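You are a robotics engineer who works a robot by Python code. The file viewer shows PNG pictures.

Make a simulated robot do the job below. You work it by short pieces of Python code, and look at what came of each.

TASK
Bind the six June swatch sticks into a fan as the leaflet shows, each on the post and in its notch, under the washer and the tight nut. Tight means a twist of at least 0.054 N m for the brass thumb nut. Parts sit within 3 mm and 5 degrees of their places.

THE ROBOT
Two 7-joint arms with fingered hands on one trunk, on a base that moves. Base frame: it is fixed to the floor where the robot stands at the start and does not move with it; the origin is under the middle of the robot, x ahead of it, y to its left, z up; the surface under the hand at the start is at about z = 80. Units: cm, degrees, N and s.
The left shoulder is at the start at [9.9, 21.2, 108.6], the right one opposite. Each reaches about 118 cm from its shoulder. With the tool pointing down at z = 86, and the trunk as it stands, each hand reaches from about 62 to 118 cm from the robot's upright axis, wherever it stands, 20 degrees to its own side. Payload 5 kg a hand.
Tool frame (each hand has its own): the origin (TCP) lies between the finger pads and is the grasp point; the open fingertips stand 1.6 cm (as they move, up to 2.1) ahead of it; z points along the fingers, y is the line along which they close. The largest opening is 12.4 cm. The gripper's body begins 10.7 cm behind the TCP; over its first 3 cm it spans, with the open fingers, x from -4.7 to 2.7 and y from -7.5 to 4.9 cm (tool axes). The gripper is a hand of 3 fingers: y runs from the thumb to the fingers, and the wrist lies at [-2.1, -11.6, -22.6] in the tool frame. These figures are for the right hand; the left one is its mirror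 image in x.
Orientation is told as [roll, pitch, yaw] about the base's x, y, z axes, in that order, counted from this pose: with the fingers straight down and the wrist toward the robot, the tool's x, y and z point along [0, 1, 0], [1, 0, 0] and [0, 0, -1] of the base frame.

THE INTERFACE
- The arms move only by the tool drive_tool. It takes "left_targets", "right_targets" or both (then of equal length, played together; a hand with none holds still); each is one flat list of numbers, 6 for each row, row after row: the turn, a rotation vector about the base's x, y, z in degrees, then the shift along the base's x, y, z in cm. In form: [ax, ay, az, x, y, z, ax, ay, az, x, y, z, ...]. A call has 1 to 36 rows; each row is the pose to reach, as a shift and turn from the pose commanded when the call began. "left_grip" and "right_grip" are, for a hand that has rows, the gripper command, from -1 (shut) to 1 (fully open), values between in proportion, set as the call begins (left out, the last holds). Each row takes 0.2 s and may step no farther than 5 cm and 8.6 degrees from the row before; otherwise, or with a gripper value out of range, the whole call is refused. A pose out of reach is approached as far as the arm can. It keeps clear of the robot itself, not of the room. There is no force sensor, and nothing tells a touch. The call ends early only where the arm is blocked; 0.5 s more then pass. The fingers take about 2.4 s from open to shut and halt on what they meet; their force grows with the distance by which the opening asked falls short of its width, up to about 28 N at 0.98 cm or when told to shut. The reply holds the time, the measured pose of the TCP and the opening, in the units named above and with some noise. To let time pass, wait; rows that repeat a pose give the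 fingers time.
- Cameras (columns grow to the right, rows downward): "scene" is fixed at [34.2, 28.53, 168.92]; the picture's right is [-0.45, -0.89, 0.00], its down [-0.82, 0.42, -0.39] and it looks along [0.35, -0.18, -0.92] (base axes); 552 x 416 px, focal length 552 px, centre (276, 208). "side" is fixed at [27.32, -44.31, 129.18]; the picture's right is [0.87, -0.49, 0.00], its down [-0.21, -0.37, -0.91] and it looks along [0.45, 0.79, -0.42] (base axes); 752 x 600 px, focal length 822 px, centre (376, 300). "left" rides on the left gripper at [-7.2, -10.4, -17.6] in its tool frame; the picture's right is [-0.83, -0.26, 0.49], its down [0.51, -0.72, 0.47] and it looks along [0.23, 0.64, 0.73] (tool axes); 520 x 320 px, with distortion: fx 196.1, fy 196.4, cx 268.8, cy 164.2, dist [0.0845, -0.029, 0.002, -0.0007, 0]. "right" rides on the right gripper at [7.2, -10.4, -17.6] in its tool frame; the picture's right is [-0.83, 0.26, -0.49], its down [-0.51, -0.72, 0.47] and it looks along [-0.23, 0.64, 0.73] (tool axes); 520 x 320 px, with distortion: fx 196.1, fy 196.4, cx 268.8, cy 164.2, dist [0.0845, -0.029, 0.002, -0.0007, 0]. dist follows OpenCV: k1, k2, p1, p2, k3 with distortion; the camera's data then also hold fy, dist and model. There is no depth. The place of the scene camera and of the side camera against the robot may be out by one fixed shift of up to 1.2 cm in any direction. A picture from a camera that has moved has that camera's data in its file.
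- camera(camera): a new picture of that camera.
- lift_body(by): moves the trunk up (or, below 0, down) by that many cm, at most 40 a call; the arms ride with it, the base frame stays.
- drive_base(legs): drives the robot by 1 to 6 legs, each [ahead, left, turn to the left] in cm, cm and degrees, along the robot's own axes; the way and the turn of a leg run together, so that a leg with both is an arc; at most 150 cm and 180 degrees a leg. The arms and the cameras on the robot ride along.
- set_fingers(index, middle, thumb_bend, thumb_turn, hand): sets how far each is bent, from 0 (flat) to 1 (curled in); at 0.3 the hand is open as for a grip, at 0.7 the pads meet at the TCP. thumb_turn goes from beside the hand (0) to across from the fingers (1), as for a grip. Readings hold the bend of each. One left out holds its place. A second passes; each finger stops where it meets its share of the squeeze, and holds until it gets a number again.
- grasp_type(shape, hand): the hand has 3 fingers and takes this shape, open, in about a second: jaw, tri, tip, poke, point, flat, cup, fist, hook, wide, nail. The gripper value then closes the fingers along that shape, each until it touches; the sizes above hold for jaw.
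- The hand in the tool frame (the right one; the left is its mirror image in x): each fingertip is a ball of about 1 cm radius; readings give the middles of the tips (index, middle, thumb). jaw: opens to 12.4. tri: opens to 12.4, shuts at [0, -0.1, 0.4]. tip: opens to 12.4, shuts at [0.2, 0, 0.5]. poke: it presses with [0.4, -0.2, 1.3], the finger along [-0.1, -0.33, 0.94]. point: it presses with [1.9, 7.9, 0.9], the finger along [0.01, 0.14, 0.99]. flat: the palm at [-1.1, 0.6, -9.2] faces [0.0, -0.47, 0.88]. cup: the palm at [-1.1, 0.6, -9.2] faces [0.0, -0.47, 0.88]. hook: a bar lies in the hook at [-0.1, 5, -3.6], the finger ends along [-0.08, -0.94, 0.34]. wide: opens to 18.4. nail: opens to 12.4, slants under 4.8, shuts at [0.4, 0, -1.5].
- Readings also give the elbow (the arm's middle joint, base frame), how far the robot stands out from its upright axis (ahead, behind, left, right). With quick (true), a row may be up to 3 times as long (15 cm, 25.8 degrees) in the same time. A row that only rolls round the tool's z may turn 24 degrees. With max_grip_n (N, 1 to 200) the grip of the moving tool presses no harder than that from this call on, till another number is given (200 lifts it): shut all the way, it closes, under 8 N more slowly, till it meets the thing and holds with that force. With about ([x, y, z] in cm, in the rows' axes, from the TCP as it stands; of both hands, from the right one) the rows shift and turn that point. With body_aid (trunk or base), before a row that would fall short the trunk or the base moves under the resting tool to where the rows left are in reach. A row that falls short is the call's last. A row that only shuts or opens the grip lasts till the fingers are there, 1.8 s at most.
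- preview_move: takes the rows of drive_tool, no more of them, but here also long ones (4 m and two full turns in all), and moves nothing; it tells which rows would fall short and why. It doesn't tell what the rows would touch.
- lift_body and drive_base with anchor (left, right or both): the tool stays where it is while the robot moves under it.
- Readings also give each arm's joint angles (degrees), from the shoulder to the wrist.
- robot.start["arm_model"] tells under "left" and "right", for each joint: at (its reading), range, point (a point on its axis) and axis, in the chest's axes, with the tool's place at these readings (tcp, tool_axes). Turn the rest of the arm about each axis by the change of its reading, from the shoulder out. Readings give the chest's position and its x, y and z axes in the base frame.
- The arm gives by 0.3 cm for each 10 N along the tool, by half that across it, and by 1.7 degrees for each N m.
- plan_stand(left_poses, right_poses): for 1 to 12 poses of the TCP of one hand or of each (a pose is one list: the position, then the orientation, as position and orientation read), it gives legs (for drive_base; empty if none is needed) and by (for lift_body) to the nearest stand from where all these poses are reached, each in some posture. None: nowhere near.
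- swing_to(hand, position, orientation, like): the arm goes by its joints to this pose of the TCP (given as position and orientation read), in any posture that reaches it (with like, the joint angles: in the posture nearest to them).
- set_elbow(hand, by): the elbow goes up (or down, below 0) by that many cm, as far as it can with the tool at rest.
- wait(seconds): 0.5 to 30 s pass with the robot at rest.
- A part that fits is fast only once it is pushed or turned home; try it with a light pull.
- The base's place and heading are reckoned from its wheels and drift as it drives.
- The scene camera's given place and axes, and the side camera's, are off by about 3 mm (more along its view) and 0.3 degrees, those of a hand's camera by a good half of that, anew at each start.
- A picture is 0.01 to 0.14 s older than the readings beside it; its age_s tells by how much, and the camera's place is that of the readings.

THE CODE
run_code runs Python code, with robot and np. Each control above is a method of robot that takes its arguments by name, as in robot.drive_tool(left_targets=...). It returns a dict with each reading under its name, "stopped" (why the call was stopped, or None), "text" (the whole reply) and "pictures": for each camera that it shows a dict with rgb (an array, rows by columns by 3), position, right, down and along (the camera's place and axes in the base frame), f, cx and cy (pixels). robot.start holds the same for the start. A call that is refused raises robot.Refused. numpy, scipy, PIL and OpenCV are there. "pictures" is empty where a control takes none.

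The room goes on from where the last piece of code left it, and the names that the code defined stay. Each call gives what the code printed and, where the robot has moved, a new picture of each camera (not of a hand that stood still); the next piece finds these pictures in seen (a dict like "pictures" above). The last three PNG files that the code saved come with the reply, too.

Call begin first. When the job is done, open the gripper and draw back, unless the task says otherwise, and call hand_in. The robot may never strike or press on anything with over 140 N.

Request:
begin()

```text
The code runs in /workdir/runs/start0.
t: 0.0
left_position: [54.76, 42.36, 104.48]
left_orientation: [0.0, -0.1, 0.0]
left_width: 12.36
left_shape: jaw
left_bend: [0.3, 0.3, 0.3, 0.97]
left_fingertips: [[-0.89, 7.1, 0.44], [1.59, 7.09, 0.54], [-0.04, -7.16, 0.13]]
left_joint angles: [40.9, 83.7, 27.6, 131.3, 82.8, -89.9, 38.1]
left_elbow: [13.71, 68.85, 105.1]
right_position: [65.44, -9.65, 112.81]
right_orientation: [0.1, 0.0, -0.1]
right_width: 12.4
right_shape: jaw
right_bend: [0.3, 0.3, 0.3, 0.97]
right_fingertips: [[0.86, 7.13, 0.38], [-1.58, 7.25, 0.5], [-0.11, -7.18, 0.16]]
right_joint angles: [125.4, 37.7, -51.5, 120.1, -110.5, 114.6, -112.2]
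right_elbow: [49.25, -48.11, 110.21]
trunk travel left (down, up): [-27.5, 28.8]
robot x, y, heading: [0.16, -0.06, -0.1]
stands out: [75.0, 29.7, 77.5, 57.5]
chest position: [8.32, -0.02, 109.8]
chest axes: [[0.8074, 0.0, -0.59], [0.0, 1.0, 0.0], [0.59, 0.0, 0.8074]]
at 0 s; pictures: scene, right, left, side
```

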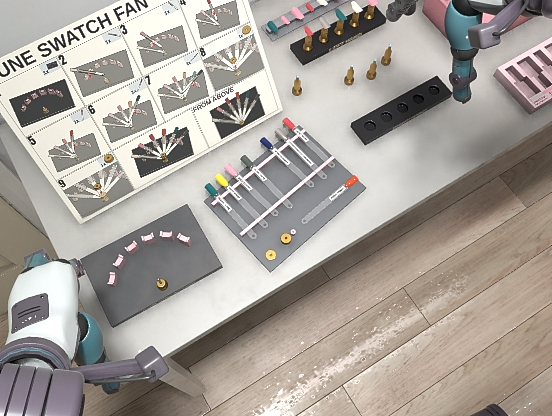

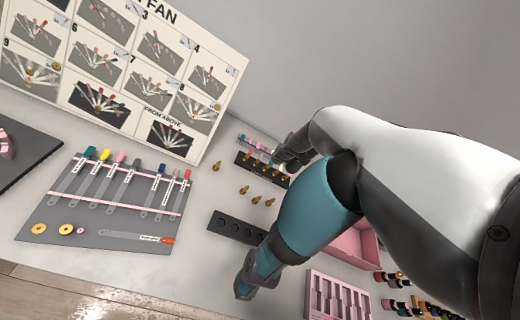

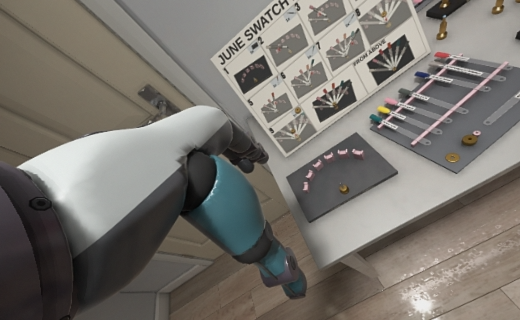

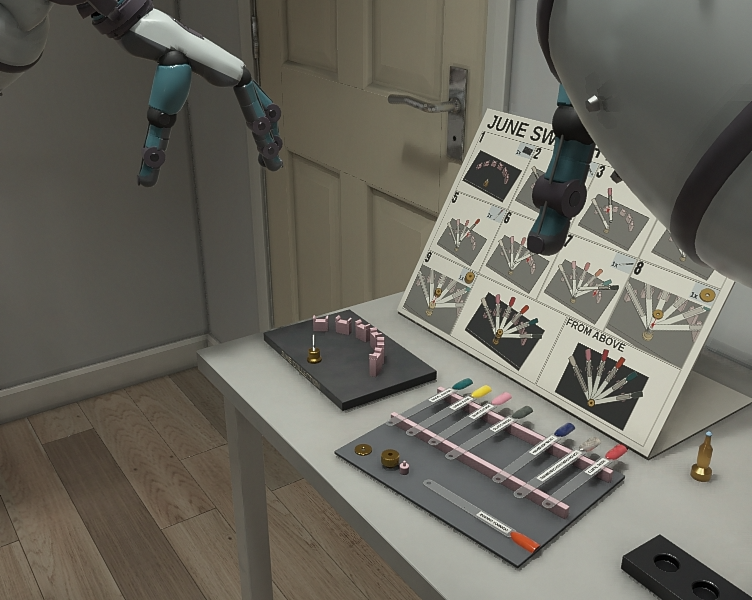

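```python
import numpy as np, cv2
from PIL import Image
print(robot.start.keys())
print(robot.start['arm_model'])
P=robot.start['pictures']
for k,v in P.items():
    print(k,{a:(b if a!='rgb' else b.shape) for a,b in v.items()})
def crop(pic,box,s,name):
    im=Image.fromarray(pic['rgb']).crop(box)
    im=im.resize((int(im.width*s),int(im.height*s)),Image.LANCZOS)
    im.save(name)
crop(P['scene'],(0,0,300,230),4,'a.png')
crop(P['side'],(390,100,752,470),3,'b.png')
crop(P['side'],(250,290,650,580),3,'c.png')
```

```text
dict_keys(['stopped', 'text', 't', 'left_position', 'left_orientation', 'left_width', 'left_shape', 'left_bend', 'left_fingertips', 'left_joint angles', 'left_elbow', 'right_position', 'right_orientation', 'right_width', 'right_shape', 'right_bend', 'right_fingertips', 'right_joint angles', 'right_elbow', 'trunk travel left (down, up)', 'robot x, y, heading', 'stands out', 'chest position', 'chest axes', 'pictures', 'arm_model'])
{'left': {'at': [40.9, 83.66, 27.55, 131.27, 82.79, -89.9, 38.11], 'range': [[-66.0, 170.0], [-23.0, 147.0], [-147.0, 147.0], [2.0, 144.0], [-164.0, 164.0], [-115.0, 115.0], [-172.0, 172.0]], 'point': [[2.0, 12.79, 0.0], [2.0, 21.17, 0.0], [3.04, 35.44, -1.2], [6.78, 68.9, -0.66], [11.1, 62.99, 11.95], [18.0, 44.45, 34.54], [23.26, 44.45, 32.95]], 'axis': [[0.0, -1.0, 0.0], [0.7558, 0.0, 0.6548], [-0.0723, -0.9939, 0.0834], [0.9266, -0.0979, -0.3631], [-0.2297, 0.6172, -0.7525], [-0.1791, -0.7868, -0.5906], [-0.957, 0.0002, 0.29]], 'slides': [False, False, False, False, False, False, False], 'tcp': [40.65, 42.31, 23.16], 'tool_axes': [[0.0002, 1.0, -0.0001], [0.8075, -0.0001, 0.5898], [0.5898, -0.0002, -0.8075]]}, 'right': {'at': [125.41, 37.71, -51.47, 120.14, -110.54, 114.55, -112.18], 'range': [[-66.0, 170.0], [-23.0, 147.0],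 [-147.0, 147.0], [2.0, 144.0], [-164.0, 164.0], [-115.0, 115.0], [-172.0, 172.0]], 'point': [[2.0, -12.8, 0.0], [2.0, -21.17, 0.0], [11.25, -29.95, 6.58], [32.95, -48.22, 24.75], [30.78, -37.1, 33.93], [21.81, -11.8, 47.4], [27.08, -11.8, 45.81]], 'axis': [[0.0, -1.0, 0.0], [0.5795, 0.0, -0.815], [0.6447, -0.6117, 0.4584], [-0.7639, -0.4928, 0.4167], [-0.2987, 0.8423, 0.4486], [-0.2676, 0.3773, -0.8866], [0.9573, 0.0, -0.289]], 'slides': [False, False, False, False, False, False, False], 'tcp': [44.47, -9.67, 36.04], 'tool_axes': [[-0.0001, 1.0, -0.0002], [0.8069, 0.0002, 0.5906], [0.5906, -0.0001, -0.8069]]}}
scene {'position': array([ 34.2 ,  28.53, 168.92]), 'right': array([-0.4511, -0.8925,  0.    ]), 'down': array([-0.8225,  0.4157, -0.3882]), 'along': array([ 0.3465, -0.1751, -0.9216]), 'f': 552.4, 'cx': 276.0, 'cy': 208.0, 'age_s': 0.101, 'rgb': (416, 552, 3)}
right {'position': array([ 55.01,  -2.36, 130.22]), 'right': array([ 0.2605, -0.8298,  0.4935]), 'down': array([-0.7214, -0.507 , -0.4716]), 'along': array([ 0.6416, -0.2331, -0.7307]), 'f': 196.1, 'cx': 268.8, 'cy': 164.2, 'fy': 196.4, 'dist': array([ 0.0845, -0.029 ,  0.002 , -0.0007,  0.    ]), 'model': 'radial', 'age_s': 0.077, 'rgb': (320, 520, 3)}
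left {'position': array([ 44.54,  35.09, 122.18]), 'right': array([-0.2636, -0.8306, -0.4906]), 'down': array([-0.7209,  0.5075, -0.472 ]), 'along': array([ 0.641 ,  0.2293, -0.7325]), 'f': 196.1, 'cx': 268.8, 'cy': 164.2, 'fy': 196.4, 'dist': array([ 0.0845, -0.029 ,  0.002 , -0.0007,  0.    ]), 'model': 'radial', 'age_s': 0.077, 'rgb': (320, 520, 3)}
side {'position': array([ 27.32, -44.31, 129.18]), 'right': array([ 0.8691, -0.4946,  0.    ]), 'down': array([-0.2093, -0.3678, -0.9061]), 'along': array([ 0.4481,  0.7875, -0.4231]), 'f': 822.4, 'cx': 376.0, 'cy': 300.0, 'age_s': 0.075, 'rgb': (600, 752, 3)}
at 0 s; pictures: a.png, b.png, c.png
```

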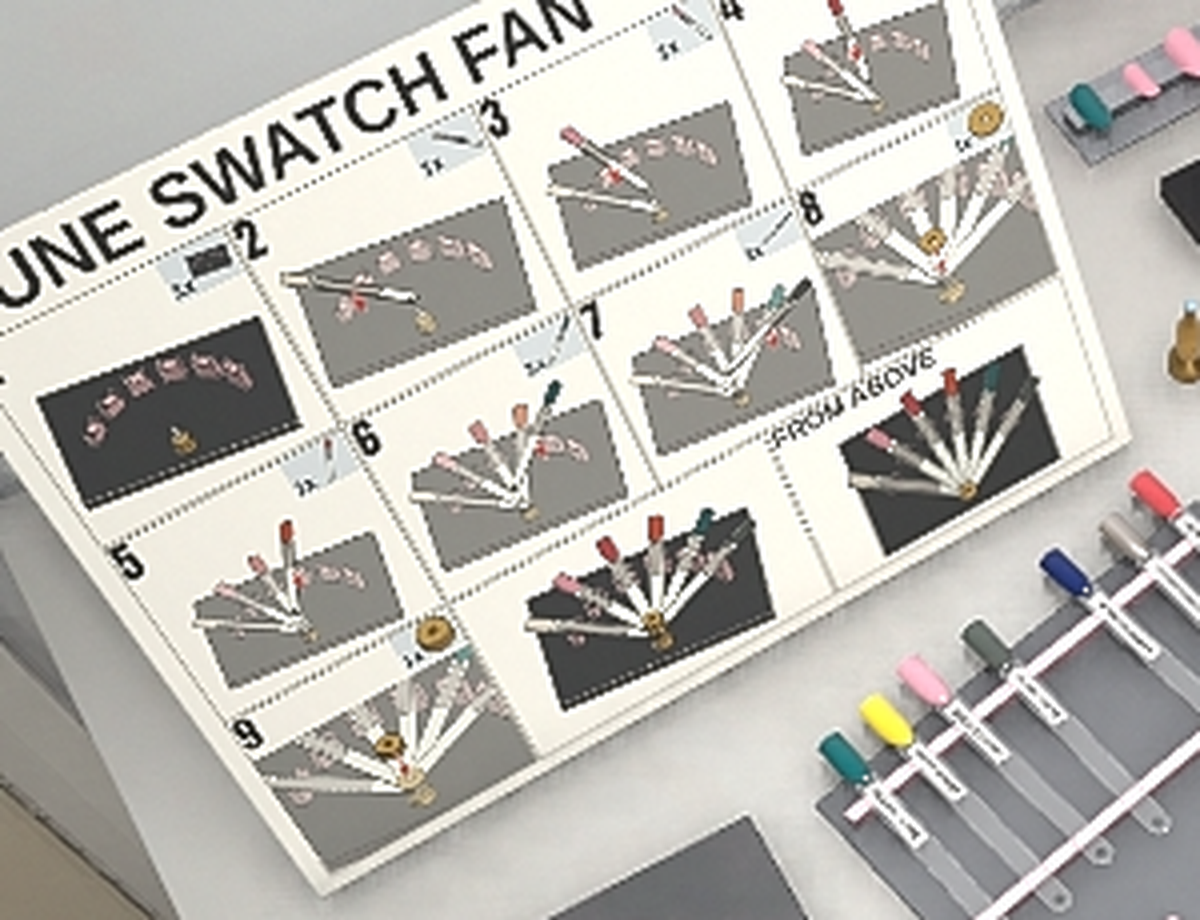

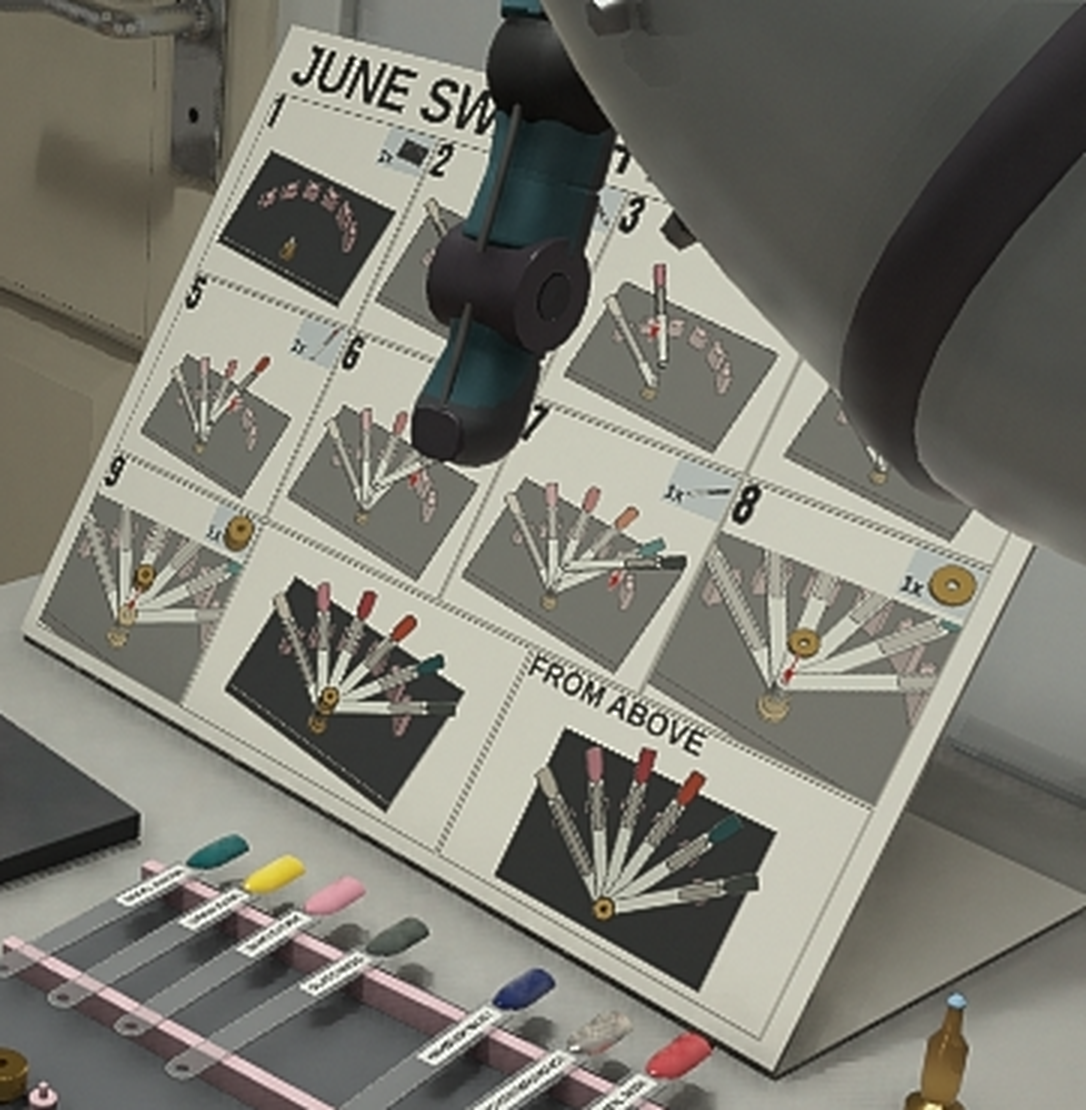

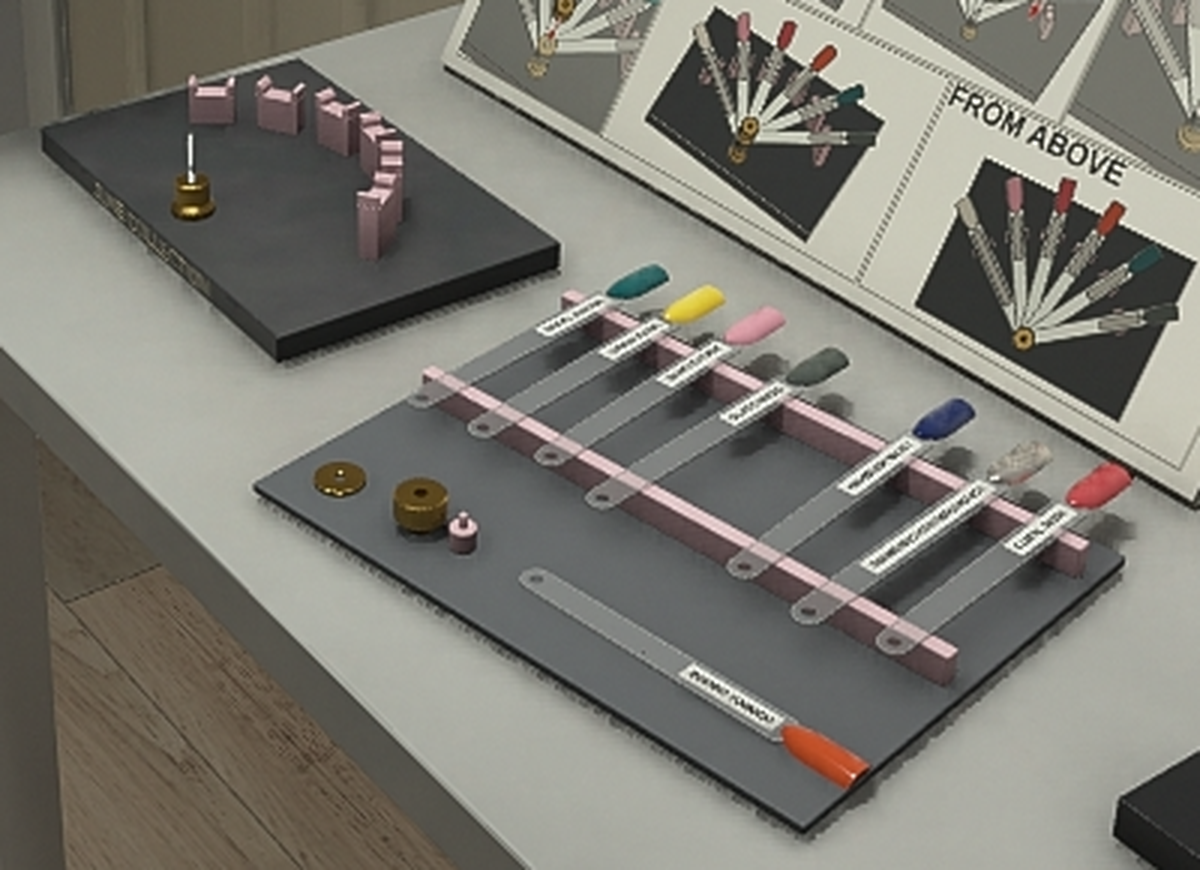

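```python
from scipy.spatial.transform import Rotation as Rot
def ray(pic,u,v):
    if 'dist' in pic:
        K=np.array([[pic['f'],0,pic['cx']],[0,pic['fy'],pic['cy']],[0,0,1]])
        p=cv2.undistortPointsIter(np.array([[[u,v]]],float),K,np.array(pic['dist'],float),None,None,(cv2.TERM_CRITERIA_COUNT|cv2.TERM_CRITERIA_EPS,100,1e-9))[0,0]
        x,y=p
    else:
        x=(u-pic['cx'])/pic['f']; y=(v-pic['cy'])/pic['f']
    d=x*np.array(pic['right'])+y*np.array(pic['down'])+np.array(pic['along'])
    return np.array(pic['position'],float), d/np.linalg.norm(d)
def onz(pic,u,v,z):
    o,d=ray(pic,u,v); return o+d*(z-o[2])/d[2]
def proj(pic,p):
    q=np.array(p,float)-pic['position']
    x=q@pic['right']/(q@pic['along']); y=q@pic['down']/(q@pic['along'])
    if 'dist' in pic:
        k1,k2,p1,p2,k3=pic['dist']; r2=x*x+y*y; f=1+k1*r2+k2*r2*r2+k3*r2**3
        x,y=x*f+2*p1*x*y+p2*(r2+2*x*x), y*f+p1*(r2+2*y*y)+2*p2*x*y
        return np.array([pic['f']*x+pic['cx'],pic['fy']*y+pic['cy']])
    return np.array([pic['f']*x+pic['cx'],pic['f']*y+pic['cy']])
def tri(obs):
    A=np.zeros((3,3));b=np.zeros(3)
    for pic,u,v in obs:
        o,d=ray(pic,u,v); M=np.eye(3)-np.outer(d,d); A+=M;b+=M@o
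    p=np.linalg.solve(A,b)
    return p,[np.round(proj(pic,p)-[u,v],1) for pic,u,v in obs]
def zoom(pic,box,s,name,grid=10,marks=()):
    x0,y0,x1,y1=box
    im=np.array(Image.fromarray(pic['rgb']).crop(box).resize((int((x1-x0)*s),int((y1-y0)*s)),Image.BICUBIC)).copy()
    if grid:
        for x in range((x0+grid-1)//grid*grid,x1,grid):
            X=int((x-x0+0.5)*s); cv2.line(im,(X,0),(X,6),(255,255,0),1); cv2.putText(im,str(x),(X-10,18),0,0.35,(255,255,0),1)
        for y in range((y0+grid-1)//grid*grid,y1,grid):
            Y=int((y-y0+0.5)*s); cv2.line(im,(0,Y),(6,Y),(255,255,0),1); cv2.putText(im,str(y),(8,Y+4),0,0.35,(255,255,0),1)
    for m in marks:
        u,v=proj(pic,m) if len(m)==3 else m
        X=int(round((u-x0+0.5)*s));Y=int(round((v-y0+0.5)*s))
        cv2.drawMarker(im,(X,Y),(0,255,0),cv2.MARKER_CROSS,9,1)
    if name: Image.fromarray(im).save(name)
    return im
zoom(P['scene'],(70,195,230,335),7,'a.png')
zoom(P['scene'],(195,105,375,280),6,'b.png')
zoom(P['side'],(330,420,450,500),9,'c.png')
```

```text
at 0 s; pictures: a.png, b.png, c.png
```

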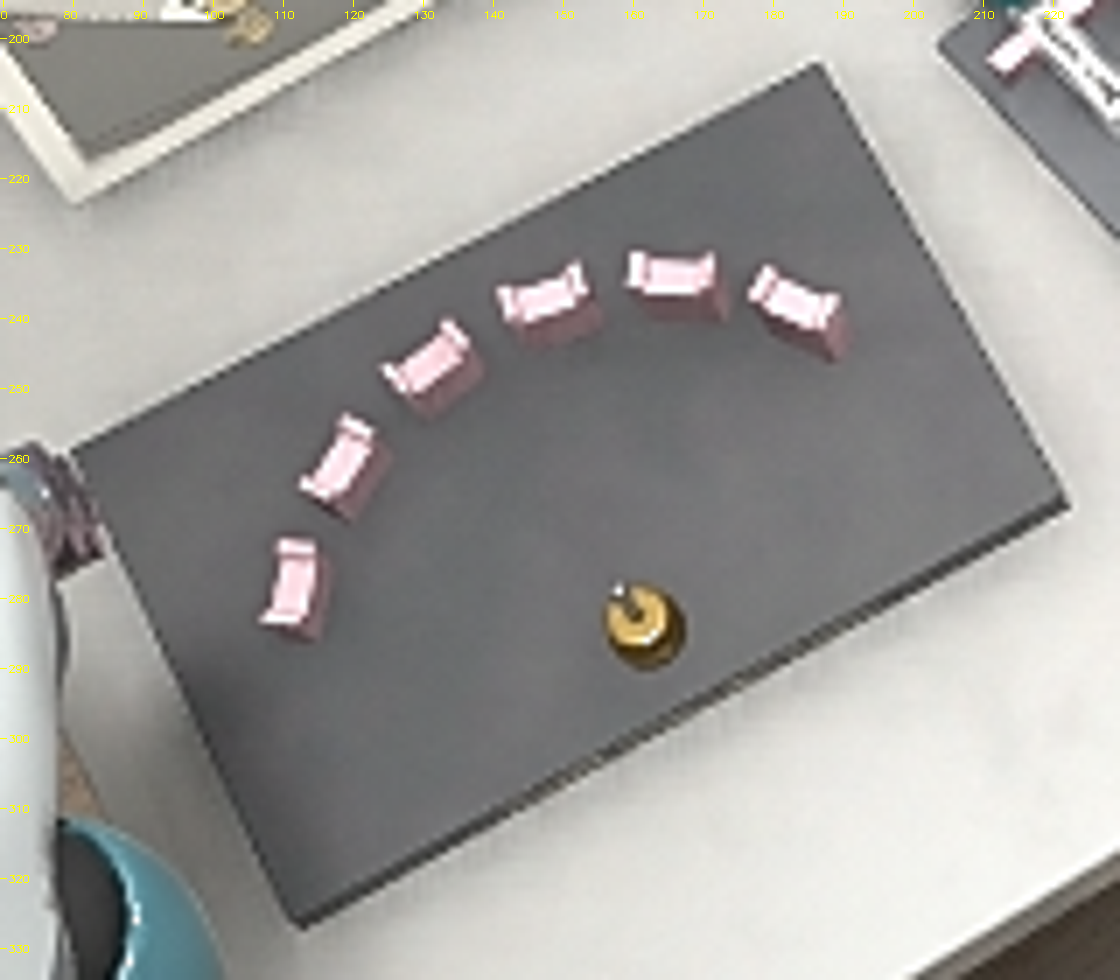

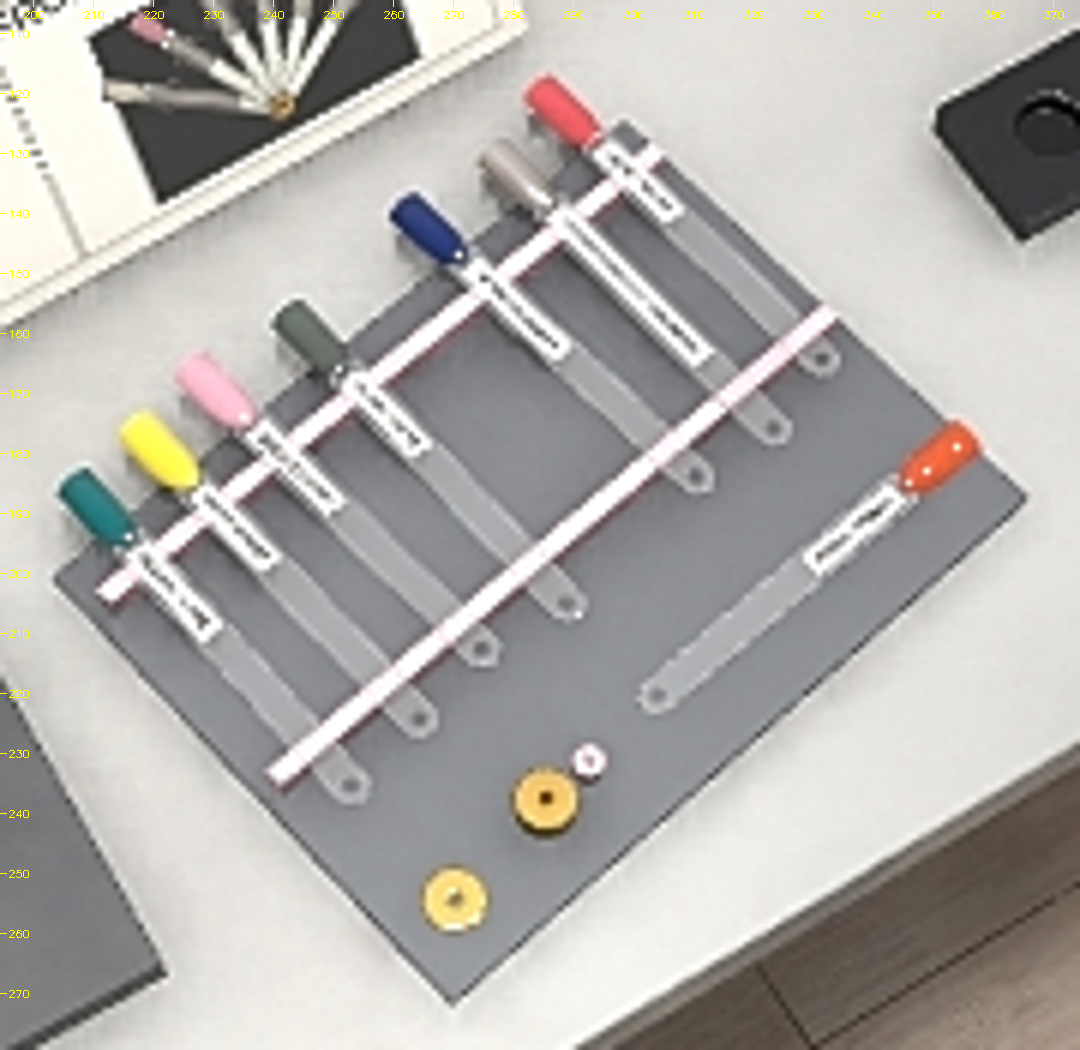

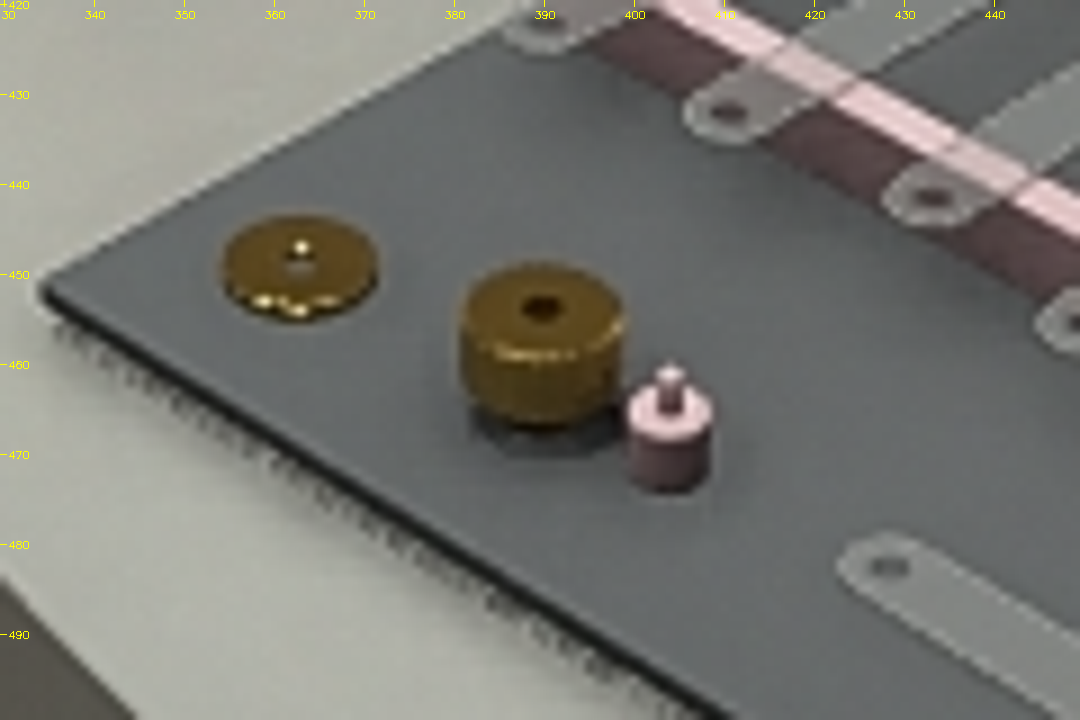

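```python
zoom(P['side'],(290,305,400,385),10,'a.png')
zoom(P['side'],(380,370,520,470),8,'b.png')
zoom(P['side'],(480,410,640,570),7,'c.png')
```

```text
at 0 s; pictures: a.png, b.png, c.png
```

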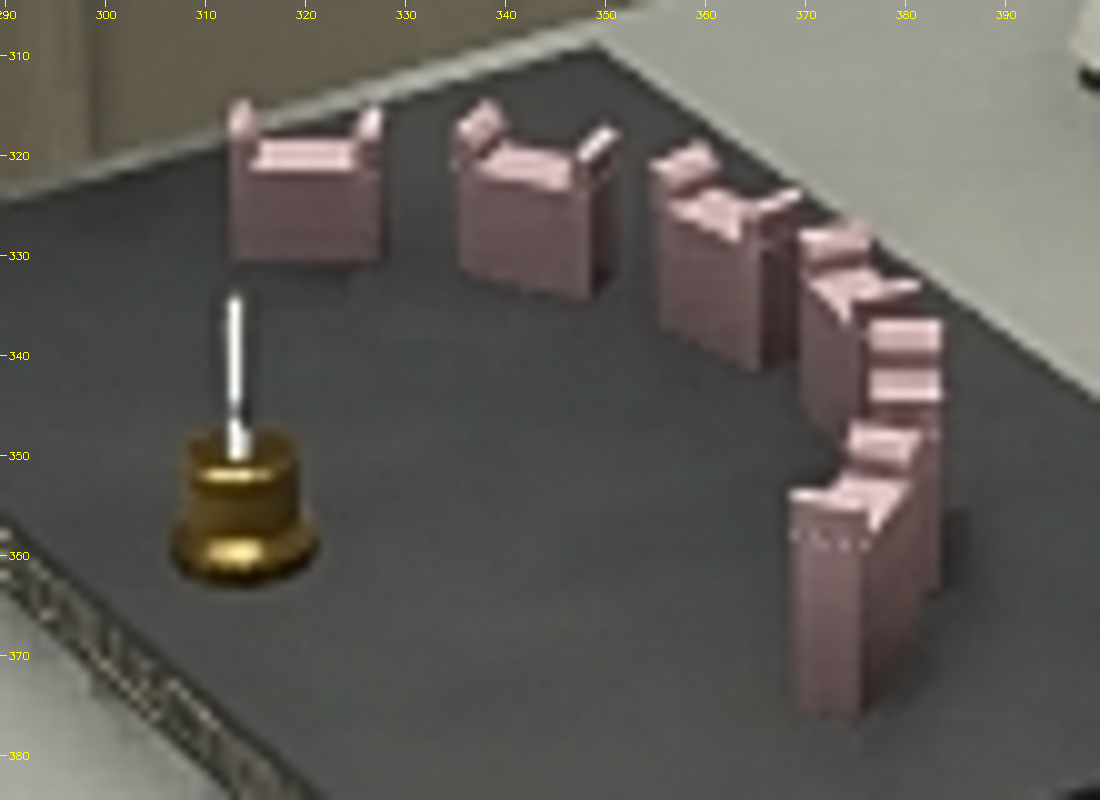

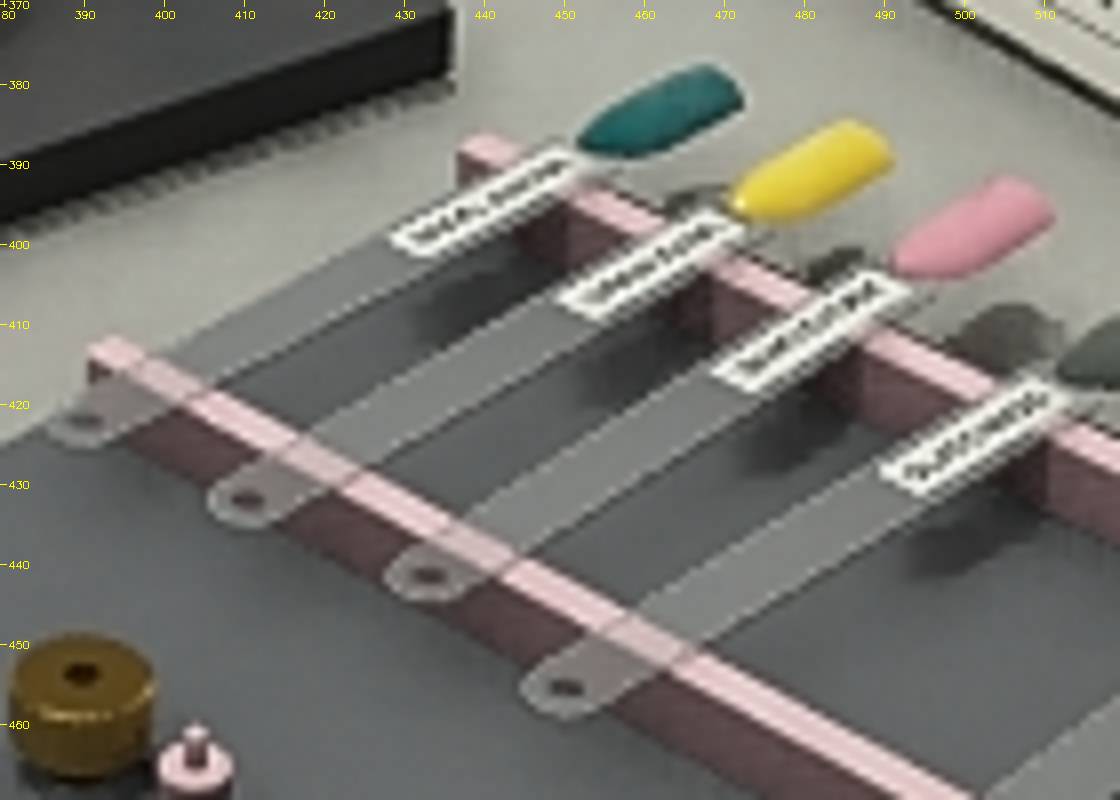

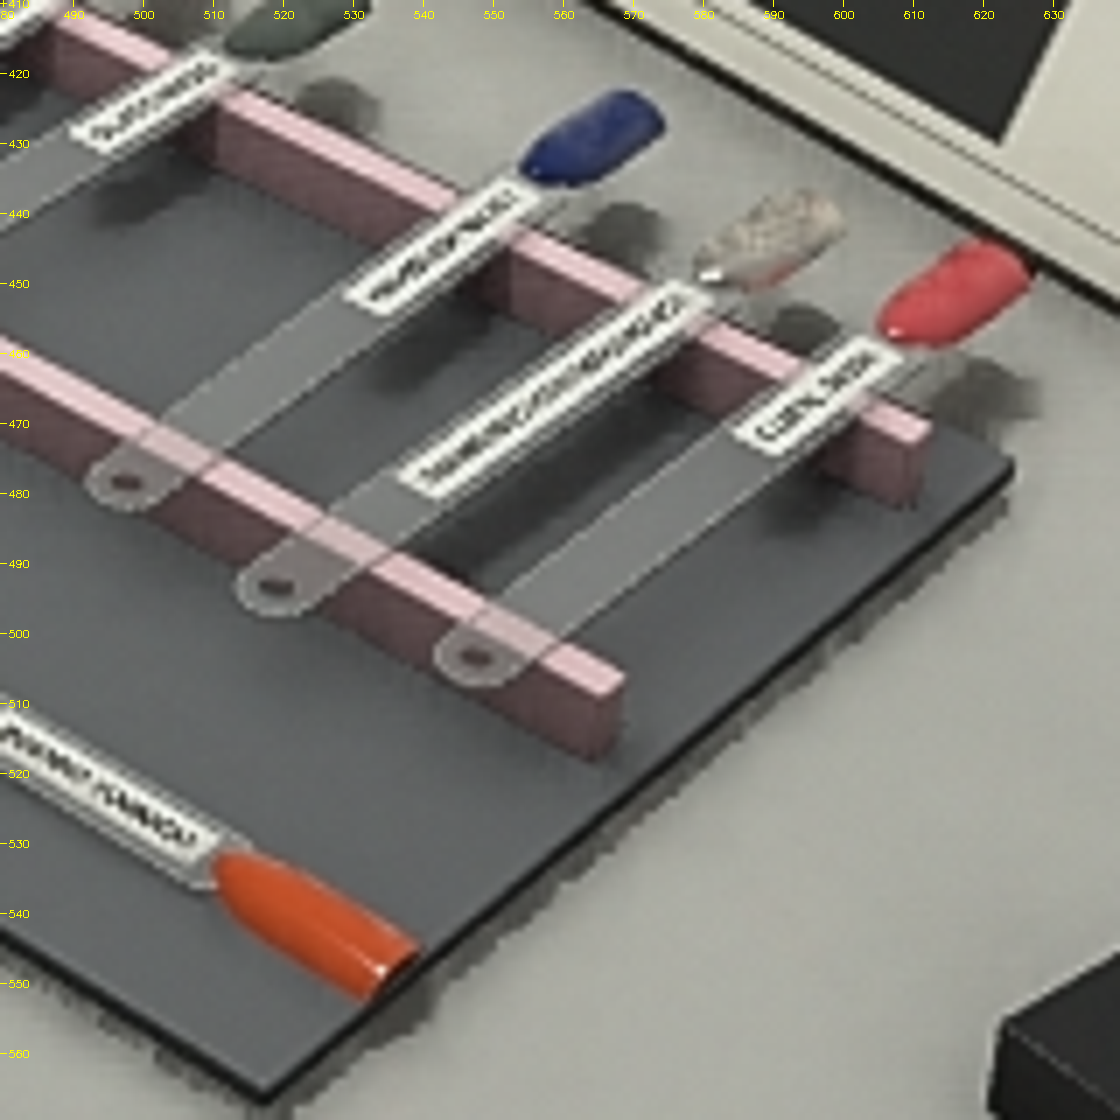

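```python
S,D=P['scene'],P['side']
def sc(X,Y,box,s): return (box[0]+X/s-0.5, box[1]+Y/s-0.5)
bA=(70,195);bB=(195,105)
F={
'post_top':(sc(619,590,bA,7),sc(235,298,(290,305),10)),
'post_sh':(sc(637,616,bA,7),sc(240,457,(290,305),10)),
'n1':(sc(295,586,bA,7),sc(304,155,(290,305),10)),
'n2':(sc(340,462,bA,7),sc(530,168,(290,305),10)),
'n3':(sc(430,364,bA,7),sc(720,212,(290,305),10)),
'n6':(sc(797,301,bA,7),sc(862,497,(290,305),10)),
'teal':(sc(351,785,bB,6),sc(88,422,(380,370),8)),
'yel':(sc(419,719,bB,6),sc(248,500,(380,370),8)),
'pink':(sc(481,649,bB,6),sc(430,575,(380,370),8)),
'slate':(sc(566,603,bB,6),sc(566,688,(380,370),8)),
'navy':(sc(696,476,bB,6),sc(126,482,(480,410),7)),
'champ':(sc(774,428,bB,6),sc(276,587,(480,410),7)),
'coral':(sc(822,359,bB,6),sc(476,657,(480,410),7)),
'coral_tip':(sc(537,84,bB,6),sc(1015,255,(480,410),7)),
'orange':(sc(656,696,bB,6),sc(889,567,(330,420),9)),
'orange_tip':(sc(969,433,bB,6),sc(395,970,(480,410),7)),
'washer':(sc(455,899,bB,6),sc(300,262,(330,420),9)),
'nut':(sc(546,798,bB,6),sc(541,307,(330,420),9)),
'peg':(sc(589,760,bB,6),sc(670,372,(330,420),9)),
'matc':(sc(1027,496,bB,6),sc(262,1088,(480,410),7)),
'matc2':(sc(453,1003,bB,6),sc(42,285,(330,420),9)),
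}
T0={}
for k,(a,b) in F.items():
    p,e=tri([(S,*a),(D,*b)]); T0[k]=p; print(k,np.round(p,2),e)
```

```text
post_top [63.6  34.53 84.32] [array([-0., -0.]), array([-0.1, -0. ])]
post_sh [63.59 34.55 82.18] [array([-0. , -0.1]), array([-0.1, -0. ])]
n1 [67.77 41.32 82.26] [array([-0., -0.]), array([-0. , -0.1])]
n2 [70.04 39.33 82.39] [array([0. , 0.2]), array([ 0.2, -0.1])]
n3 [71.25 36.56 82.66] [array([-0.,  0.]), array([ 0. , -0.1])]
n6 [68.56 28.24 83.3 ] [array([-0., -0.]), array([-0., -0.])]
teal [64.34 17.63 81.47] [array([0. , 0.2]), array([ 0.3, -0.2])]
yel [65.22 15.06 81.49] [array([0. , 0.3]), array([ 0.5, -0.3])]
pink [66.34 12.54 81.49] [array([0. , 0.4]), array([ 0.5, -0.3])]
slate [66.49  9.72 81.49] [array([0. , 0.5]), array([ 0.7, -0.4])]
navy [68.31  4.52 81.52] [array([0.1, 0.7]), array([ 1.1, -0.6])]
champ [68.64  1.75 81.55] [array([0. , 0.7]), array([ 1.1, -0.6])]
coral [70.   -0.61 81.53] [array([0. , 0.7]), array([ 1.2, -0.6])]
coral_tip [82.4   2.52 81.45] [array([-0.,  0.]), array([ 0. , -0.1])]
orange [63.18  8.5  80.32] [array([0.1, 0.4]), array([ 0.7, -0.4])]
orange_tip [66.3  -3.66 80.41] [array([0.1, 0.9]), array([ 1.6, -0.8])]
washer [60.36 16.37 80.33] [array([0. , 0.2]), array([ 0.3, -0.2])]
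nut [61.5  12.94 81.47] [array([0.1, 0.4]), array([ 0.6, -0.3])]
peg [62.06 11.3  81.4 ] [array([-0. , -0.1]), array([-0.2,  0. ])]
matc [63.82 -4.25 80.16] [array([0.1, 0.9]), array([ 1.7, -0.8])]
matc2 [57.77 17.73 80.08] [array([0. , 0.1]), array([ 0.1, -0.1])]
at 0 s; pictures: none, as the robot has not moved
```

```python
R0=np.array([[0,1,0],[1,0,0],[0,0,-1.]]).T
def RPY(o): return Rot.from_euler('xyz',o,degrees=True).as_matrix()@R0
def toRPY(R): return Rot.from_matrix(R@R0.T).as_euler('xyz',degrees=True)
last=robot.start
CMD={h:[np.array(last[h+'_position'],float),RPY(last[h+'_orientation'])] for h in('left','right')}
def rows_to(h,wps,step=3.0,rstep=7.0):
    p0,Ra=CMD[h]; p,R=p0.copy(),Ra.copy(); rows=[]
    for (q,Q) in wps:
        q=np.array(q,float)
        rv=Rot.from_matrix(Q@R.T).as_rotvec()
        n=max(1,int(np.ceil(np.linalg.norm(q-p)/step-1e-9)),int(np.ceil(np.degrees(np.linalg.norm(rv))/rstep-1e-9)))
        for i in range(1,n+1):
            pi=p+(q-p)*i/n; Ri=Rot.from_rotvec(rv*i/n).as_matrix()@R
            rows.append((pi,Ri))
        p,R=q,Q
    return rows
def flat(h,rows):
    p0,Ra=CMD[h]; out=[]
    for p,R in rows:
        out+=list(np.degrees(Rot.from_matrix(R@Ra.T).as_rotvec()))+list(p-p0)
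    return [float(x) for x in out]
def prev(h,wps):
    rows=rows_to(h,wps,step=100,rstep=60)
    r=robot.preview_move(**{h+'_targets':flat(h,rows)})
    print(r['text'])
poses=[[70.2,19.1,82,0,0,-76],[75.8,0.85,82,0,0,-76],[64.7,2.7,81,0,0,-165],[66.8,39.6,82.5,0,0,-32],[67.3,29.8,83.5,0,0,-142],[60.4,16.4,81,0,0,-76],[63.6,34.5,85,0,0,-30],[63.6,34.5,85,0,0,-130]]
print(robot.plan_stand(left_poses=poses)['text'])
for p in poses:
    print(p); prev('left',[(p[:3],RPY(p[3:]))])
```

```text
legs: []
by: 0.0
[70.2, 19.1, 82, 0, 0, -76]
every row is in reach
left fingertips at the last pose, as now bent (base frame): [[71.1, 11.9, 81.6], [73.5, 12.6, 81.5], [68.5, 26.0, 81.9]]
[75.8, 0.85, 82, 0, 0, -76]
every row is in reach
left fingertips at the last pose, as now bent (base frame): [[76.7, -6.3, 81.6], [79.1, -5.7, 81.5], [74.1, 7.8, 81.9]]
[64.7, 2.7, 81, 0, 0, -165]
every row is in reach
left fingertips at the last pose, as now bent (base frame): [[57.6, 1.7, 80.6], [58.3, -0.7, 80.5], [71.7, 4.5, 80.9]]
[66.8, 39.6, 82.5, 0, 0, -32]
every row is in reach
left fingertips at the last pose, as now bent (base frame): [[72.4, 35.0, 82.1], [73.7, 37.1, 82.0], [60.7, 43.4, 82.4]]
[67.3, 29.8, 83.5, 0, 0, -142]
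every row is in reach
left fingertips at the last pose, as now bent (base frame): [[61.2, 26.1, 83.1], [62.7, 24.1, 83.0], [73.0, 34.2, 83.4]]
[60.4, 16.4, 81, 0, 0, -76]
every row is in reach
left fingertips at the last pose, as now bent (base frame): [[61.3, 9.2, 80.6], [63.7, 9.9, 80.5], [58.7, 23.3, 80.9]]
[63.6, 34.5, 85, 0, 0, -30]
every row is in reach
left fingertips at the last pose, as now bent (base frame): [[69.3, 30.1, 84.6], [70.6, 32.3, 84.5], [57.4, 38.1, 84.9]]
[63.6, 34.5, 85, 0, 0, -130]
every row is in reach
left fingertips at the last pose, as now bent (base frame): [[58.4, 29.6, 84.6], [60.3, 28.0, 84.5], [68.2, 40.0, 84.9]]
at 0 s; pictures: scene, side
```

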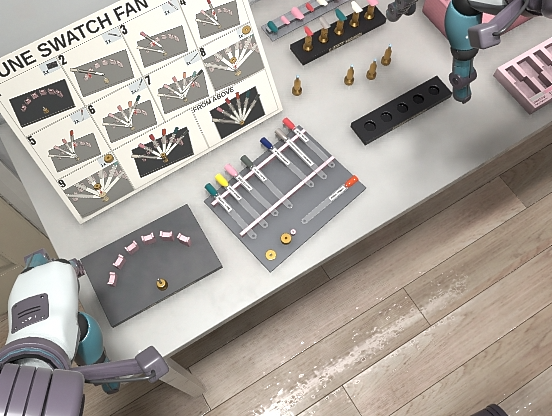

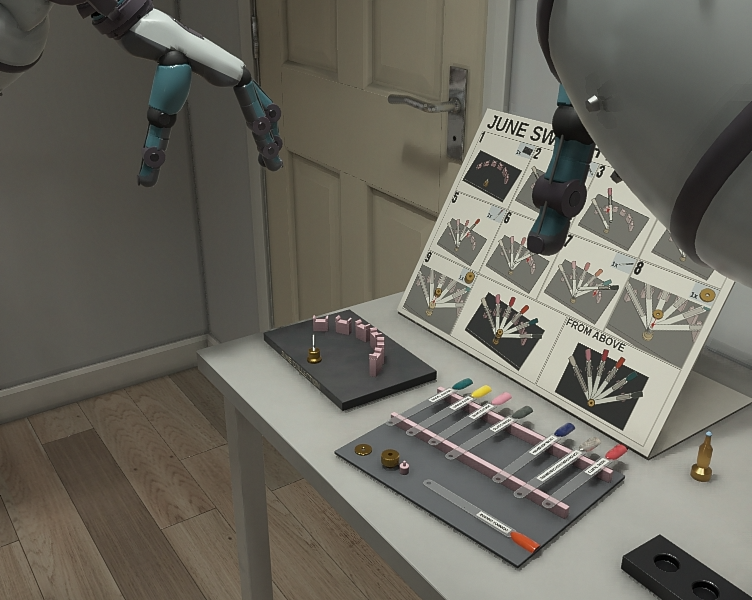

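```python
L,Rr=P['left'],P['right']
print('leaf BL',tri([(S,80,223),(D,397.5,312)]))
print('leaf BR',tri([(S,283,109),(D,649,458)]))
print('leaf TL',tri([(L,209,58),(D,488,109)]))
print('leaf TR',tri([(Rr,251,58),(S,248,-8)]))
print('handle',tri([(L,157,100),(D,457,105)]))
print('table corner',onz(D,198,352,80), onz(D,440,590,80), onz(D,395,295,80),onz(S,552,143,80))
print('floor/wall', onz(D,0,425,0),onz(D,205,362,0))
AM=robot.start['arm_model']
def fk(h,q,chest_p,chest_ax):
    m=AM[h]; R=np.eye(3); t=np.zeros(3); pts=[]
    for i in range(7):
        pts.append(R@np.array(m['point'][i])+t)
        a=np.array(m['axis'][i]);a=a/np.linalg.norm(a); pt=np.array(m['point'][i])
        Ri=Rot.from_rotvec(a*np.radians(q[i]-m['at'][i])).as_matrix()
        t=R@(pt-Ri@pt)+t; R=R@Ri
    C=np.array(chest_ax).T
    tcp=C@(R@np.array(m['tcp'])+t)+chest_p
    return tcp,C@R@np.array(m['tool_axes']).T,[C@p+chest_p for p in pts]
print(fk('left',last['left_joint angles'],np.array(last['chest position']),last['chest axes']))
```

```text
leaf BL (array([80.57790591, 43.19499245, 79.55362509]), [array([0. , 0.2]), array([ 0.2, -0.2])])
leaf BR (array([85.04990096,  1.34704283, 79.8689977 ]), [array([-0. ,  0.9]), array([ 1.4, -0.8])])
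leaf TL (array([ 95.41756303,  44.72542023, 106.10526295]), [array([1.4, 1.8]), array([ 0.8, -3.4])])
leaf TR (array([ 90.05743428,   3.47593156, 109.6031611 ]), [array([-14.8,   3.8]), array([  8. , -18.8])])
handle (array([106.37427266,  67.2757003 , 102.13007601]), [array([3.3, 2.9]), array([ 1.5, -6.9])])
table corner [52.58179885 44.88855341 80.        ] [56.5869806 -3.2956718 80.       ] [82.60762243 47.3520376  80.        ] [ 56.31988162 -39.47978319  80.        ]
floor/wall [ 31.68183236 176.29329314   0.        ] [ 93.46249095 182.45042959   0.        ]
(array([ 54.79094359,  42.27902521, 104.56276924]), array([[ 6.10190385e-04,  9.99957170e-01,  5.90296650e-04],
       [ 9.99999547e-01, -6.08098521e-04,  7.62623336e-04],
       [ 7.64301985e-04,  5.89812935e-04, -9.99957079e-01]]), [array([  9.9348,  12.77  , 108.62  ]), array([  9.9348,  21.15  , 108.62  ]), array([ 10.06567145,  35.42110512, 107.04744852]), array([ 13.4003369 ,  68.882826  , 105.30275145]), array([ 24.31949999,  62.9623133 , 112.93957515]), array([ 43.20033773,  44.40319923, 127.10714486]), array([ 46.51271767,  44.40574078, 122.72266377])])
at 0 s; pictures: none, as the robot has not moved
```

```python
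LOG=[]
def brief(r,h):
    return f"t={r['t']} pos={r[h+'_position']} ori={r[h+'_orientation']} w={r[h+'_width']} bend={r[h+'_bend']} stop={r['stopped']}"
def play(h,rows,grip=None,verbose=True,**kw):
    global last
    while rows:
        ch,rows=rows[:36],rows[36:]
        a={h+'_targets':flat(h,ch)}
        if grip is not None: a[h+'_grip']=float(grip); grip=None
        r=robot.drive_tool(**a,**kw); last=r
        CMD[h]=[ch[-1][0].copy(),ch[-1][1].copy()]
        err=np.linalg.norm(np.array(r[h+'_position'])-CMD[h][0])
        LOG.append((h,CMD[h][0].copy(),toRPY(CMD[h][1]),r[h+'_position'],r[h+'_orientation']))
        if r['stopped'] or err>1.0:
            print('!!! STOP',r['text'])
            CMD[h]=[np.array(r[h+'_position'],float),RPY(r[h+'_orientation'])]
            raise RuntimeError('stopped')
    if verbose: print(brief(r,h))
    return r
def mv(h,p=None,o=None,step=3.0,rstep=7.0,grip=None,hold=0,verbose=True,**kw):
    p=CMD[h][0] if p is None else np.array(p,float)
    R=CMD[h][1] if o is None else (o if np.shape(o)==(3,3) else RPY(o))
    rows=rows_to(h,[(p,R)],step,rstep); rows+= [rows[-1]]*hold
    return play(h,rows,grip,verbose,**kw)
def cam(n): return robot.camera(camera=n)['pictures'][n]
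r=robot.grasp_type(shape='nail',hand='left'); print(r['text'])
r=mv('left',[66,25,100],[0,0,-20],grip=-0.6)
print(r['text'])
```

```text
t: 0.9
left_position: [54.75, 42.36, 104.48]
left_orientation: [0.0, -0.1, 0.0]
left_width: 11.9
left_shape: nail
left_bend: [0.32, 0.9, 0.3, 0.97]
left_fingertips: [[-0.08, 6.71, 0.29], [1.41, -0.38, -5.04], [-0.04, -7.16, 0.13]]
left_joint angles: [40.9, 83.7, 27.6, 131.3, 82.8, -89.9, 38.1]
left_elbow: [13.71, 68.85, 105.1]
right_position: [65.43, -9.65, 112.8]
right_orientation: [0.1, 0.0, -0.1]
right_width: 12.38
right_shape: jaw
right_bend: [0.3, 0.3, 0.3, 0.97]
right_fingertips: [[0.86, 7.13, 0.38], [-1.58, 7.25, 0.5], [-0.11, -7.18, 0.16]]
right_joint angles: [125.4, 37.7, -51.5, 120.1, -110.5, 114.6, -112.2]
right_elbow: [49.6, -48.25, 110.18]
trunk travel left (down, up): [-27.5, 28.8]
robot x, y, heading: [0.16, -0.06, -0.1]
stands out: [75.0, 29.7, 77.5, 57.5]
chest position: [8.32, -0.02, 109.8]
chest axes: [[0.8074, 0.0, -0.59], [0.0, 1.0, 0.0], [0.59, 0.0, 0.8074]]
t=3.0 pos=[65.92, 24.91, 100.13] ori=[0.2, 0.3, -20.0] w=2.72 bend=[0.72, 0.93, 0.5, 1.0] stop=None
t: 3.0
left_position: [65.92, 24.91, 100.13]
left_orientation: [0.2, 0.3, -20.0]
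left_width: 2.72
left_shape: nail
left_bend: [0.72, 0.93, 0.5, 1.0]
left_fingertips: [[-0.4, 2.27, -1.49], [1.32, -0.39, -5.68], [-0.25, -2.47, -1.54]]
left_joint angles: [11.2, 122.8, 31.4, 124.9, 92.5, -44.4, 39.6]
left_elbow: [24.24, 60.26, 132.27]
right_position: [65.45, -9.68, 112.8]
right_orientation: [0.1, 0.0, -0.1]
right_width: 12.38
right_shape: jaw
right_bend: [0.3, 0.3, 0.3, 0.97]
right_fingertips: [[0.86, 7.13, 0.38], [-1.58, 7.25, 0.5], [-0.11, -7.18, 0.16]]
right_joint angles: [125.4, 37.7, -51.5, 120.1, -110.5, 114.6, -112.2]
right_elbow: [49.32, -48.13, 110.48]
left joints allow a turn about the tool's z of: [200.0, -140.0]
trunk travel left (down, up): [-27.5, 28.8]
robot x, y, heading: [0.16, -0.07, -0.1]
stands out: [75.0, 29.7, 70.0, 57.5]
chest position: [8.33, -0.04, 109.8]
chest axes: [[0.8074, 0.0001, -0.59], [0.0, 1.0, 0.0002], [0.59, -0.0001, 0.8074]]
at 3 s; pictures: scene, left, side
```

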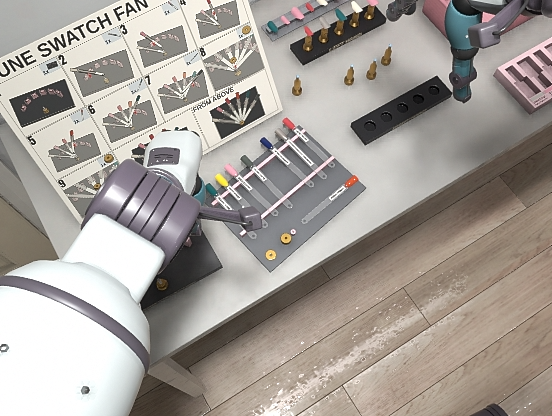

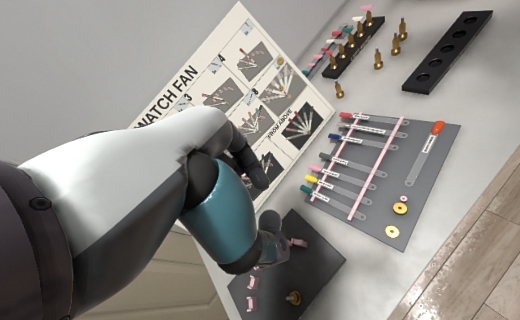

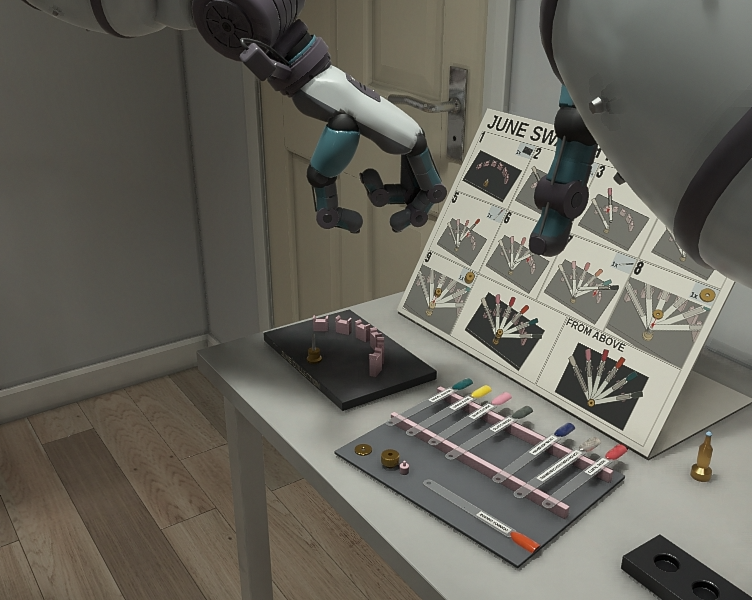

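```python
def tips(r,h):
    R=RPY(r[h+'_orientation']); p=np.array(r[h+'_position'])
    return [p+R@np.array(t) for t in r[h+'_fingertips']]
r=mv('left',[58,5,98],[0,0,-30],hold=2)
ims=[]
for g in (-0.6,-0.8,-1.0):
    r=mv('left',grip=g,hold=3); print(r['left_fingertips'])
    pic=r['pictures']['side']
    u,v=proj(pic,r['left_position']).astype(int)
    ims.append(zoom(pic,(u-90,v-70,u+90,v+20),6,None,marks=tips(r,'left')+[r['left_position']]))
Image.fromarray(np.vstack(ims)).save('a.png')
```

```text
t=5.6 pos=[58.16, 4.88, 98.07] ori=[-0.1, 0.3, -29.8] w=2.4 bend=[0.72, 0.93, 0.5, 1.0] stop=None
t=6.5 pos=[58.16, 4.93, 98.08] ori=[-0.1, 0.3, -29.8] w=2.4 bend=[0.72, 0.93, 0.5, 1.0] stop=None
[[-0.51, 2.17, -1.36], [1.32, -0.39, -5.68], [-0.32, -2.3, -1.59]]
Traceback (most recent call last):
  File "code8", line 9, in <module>
    pic=r['pictures']['side']
        ~~~~~~~~~~~~~^^^^^^^^
KeyError: 'side'
at 7 s; pictures: scene, left, side
```

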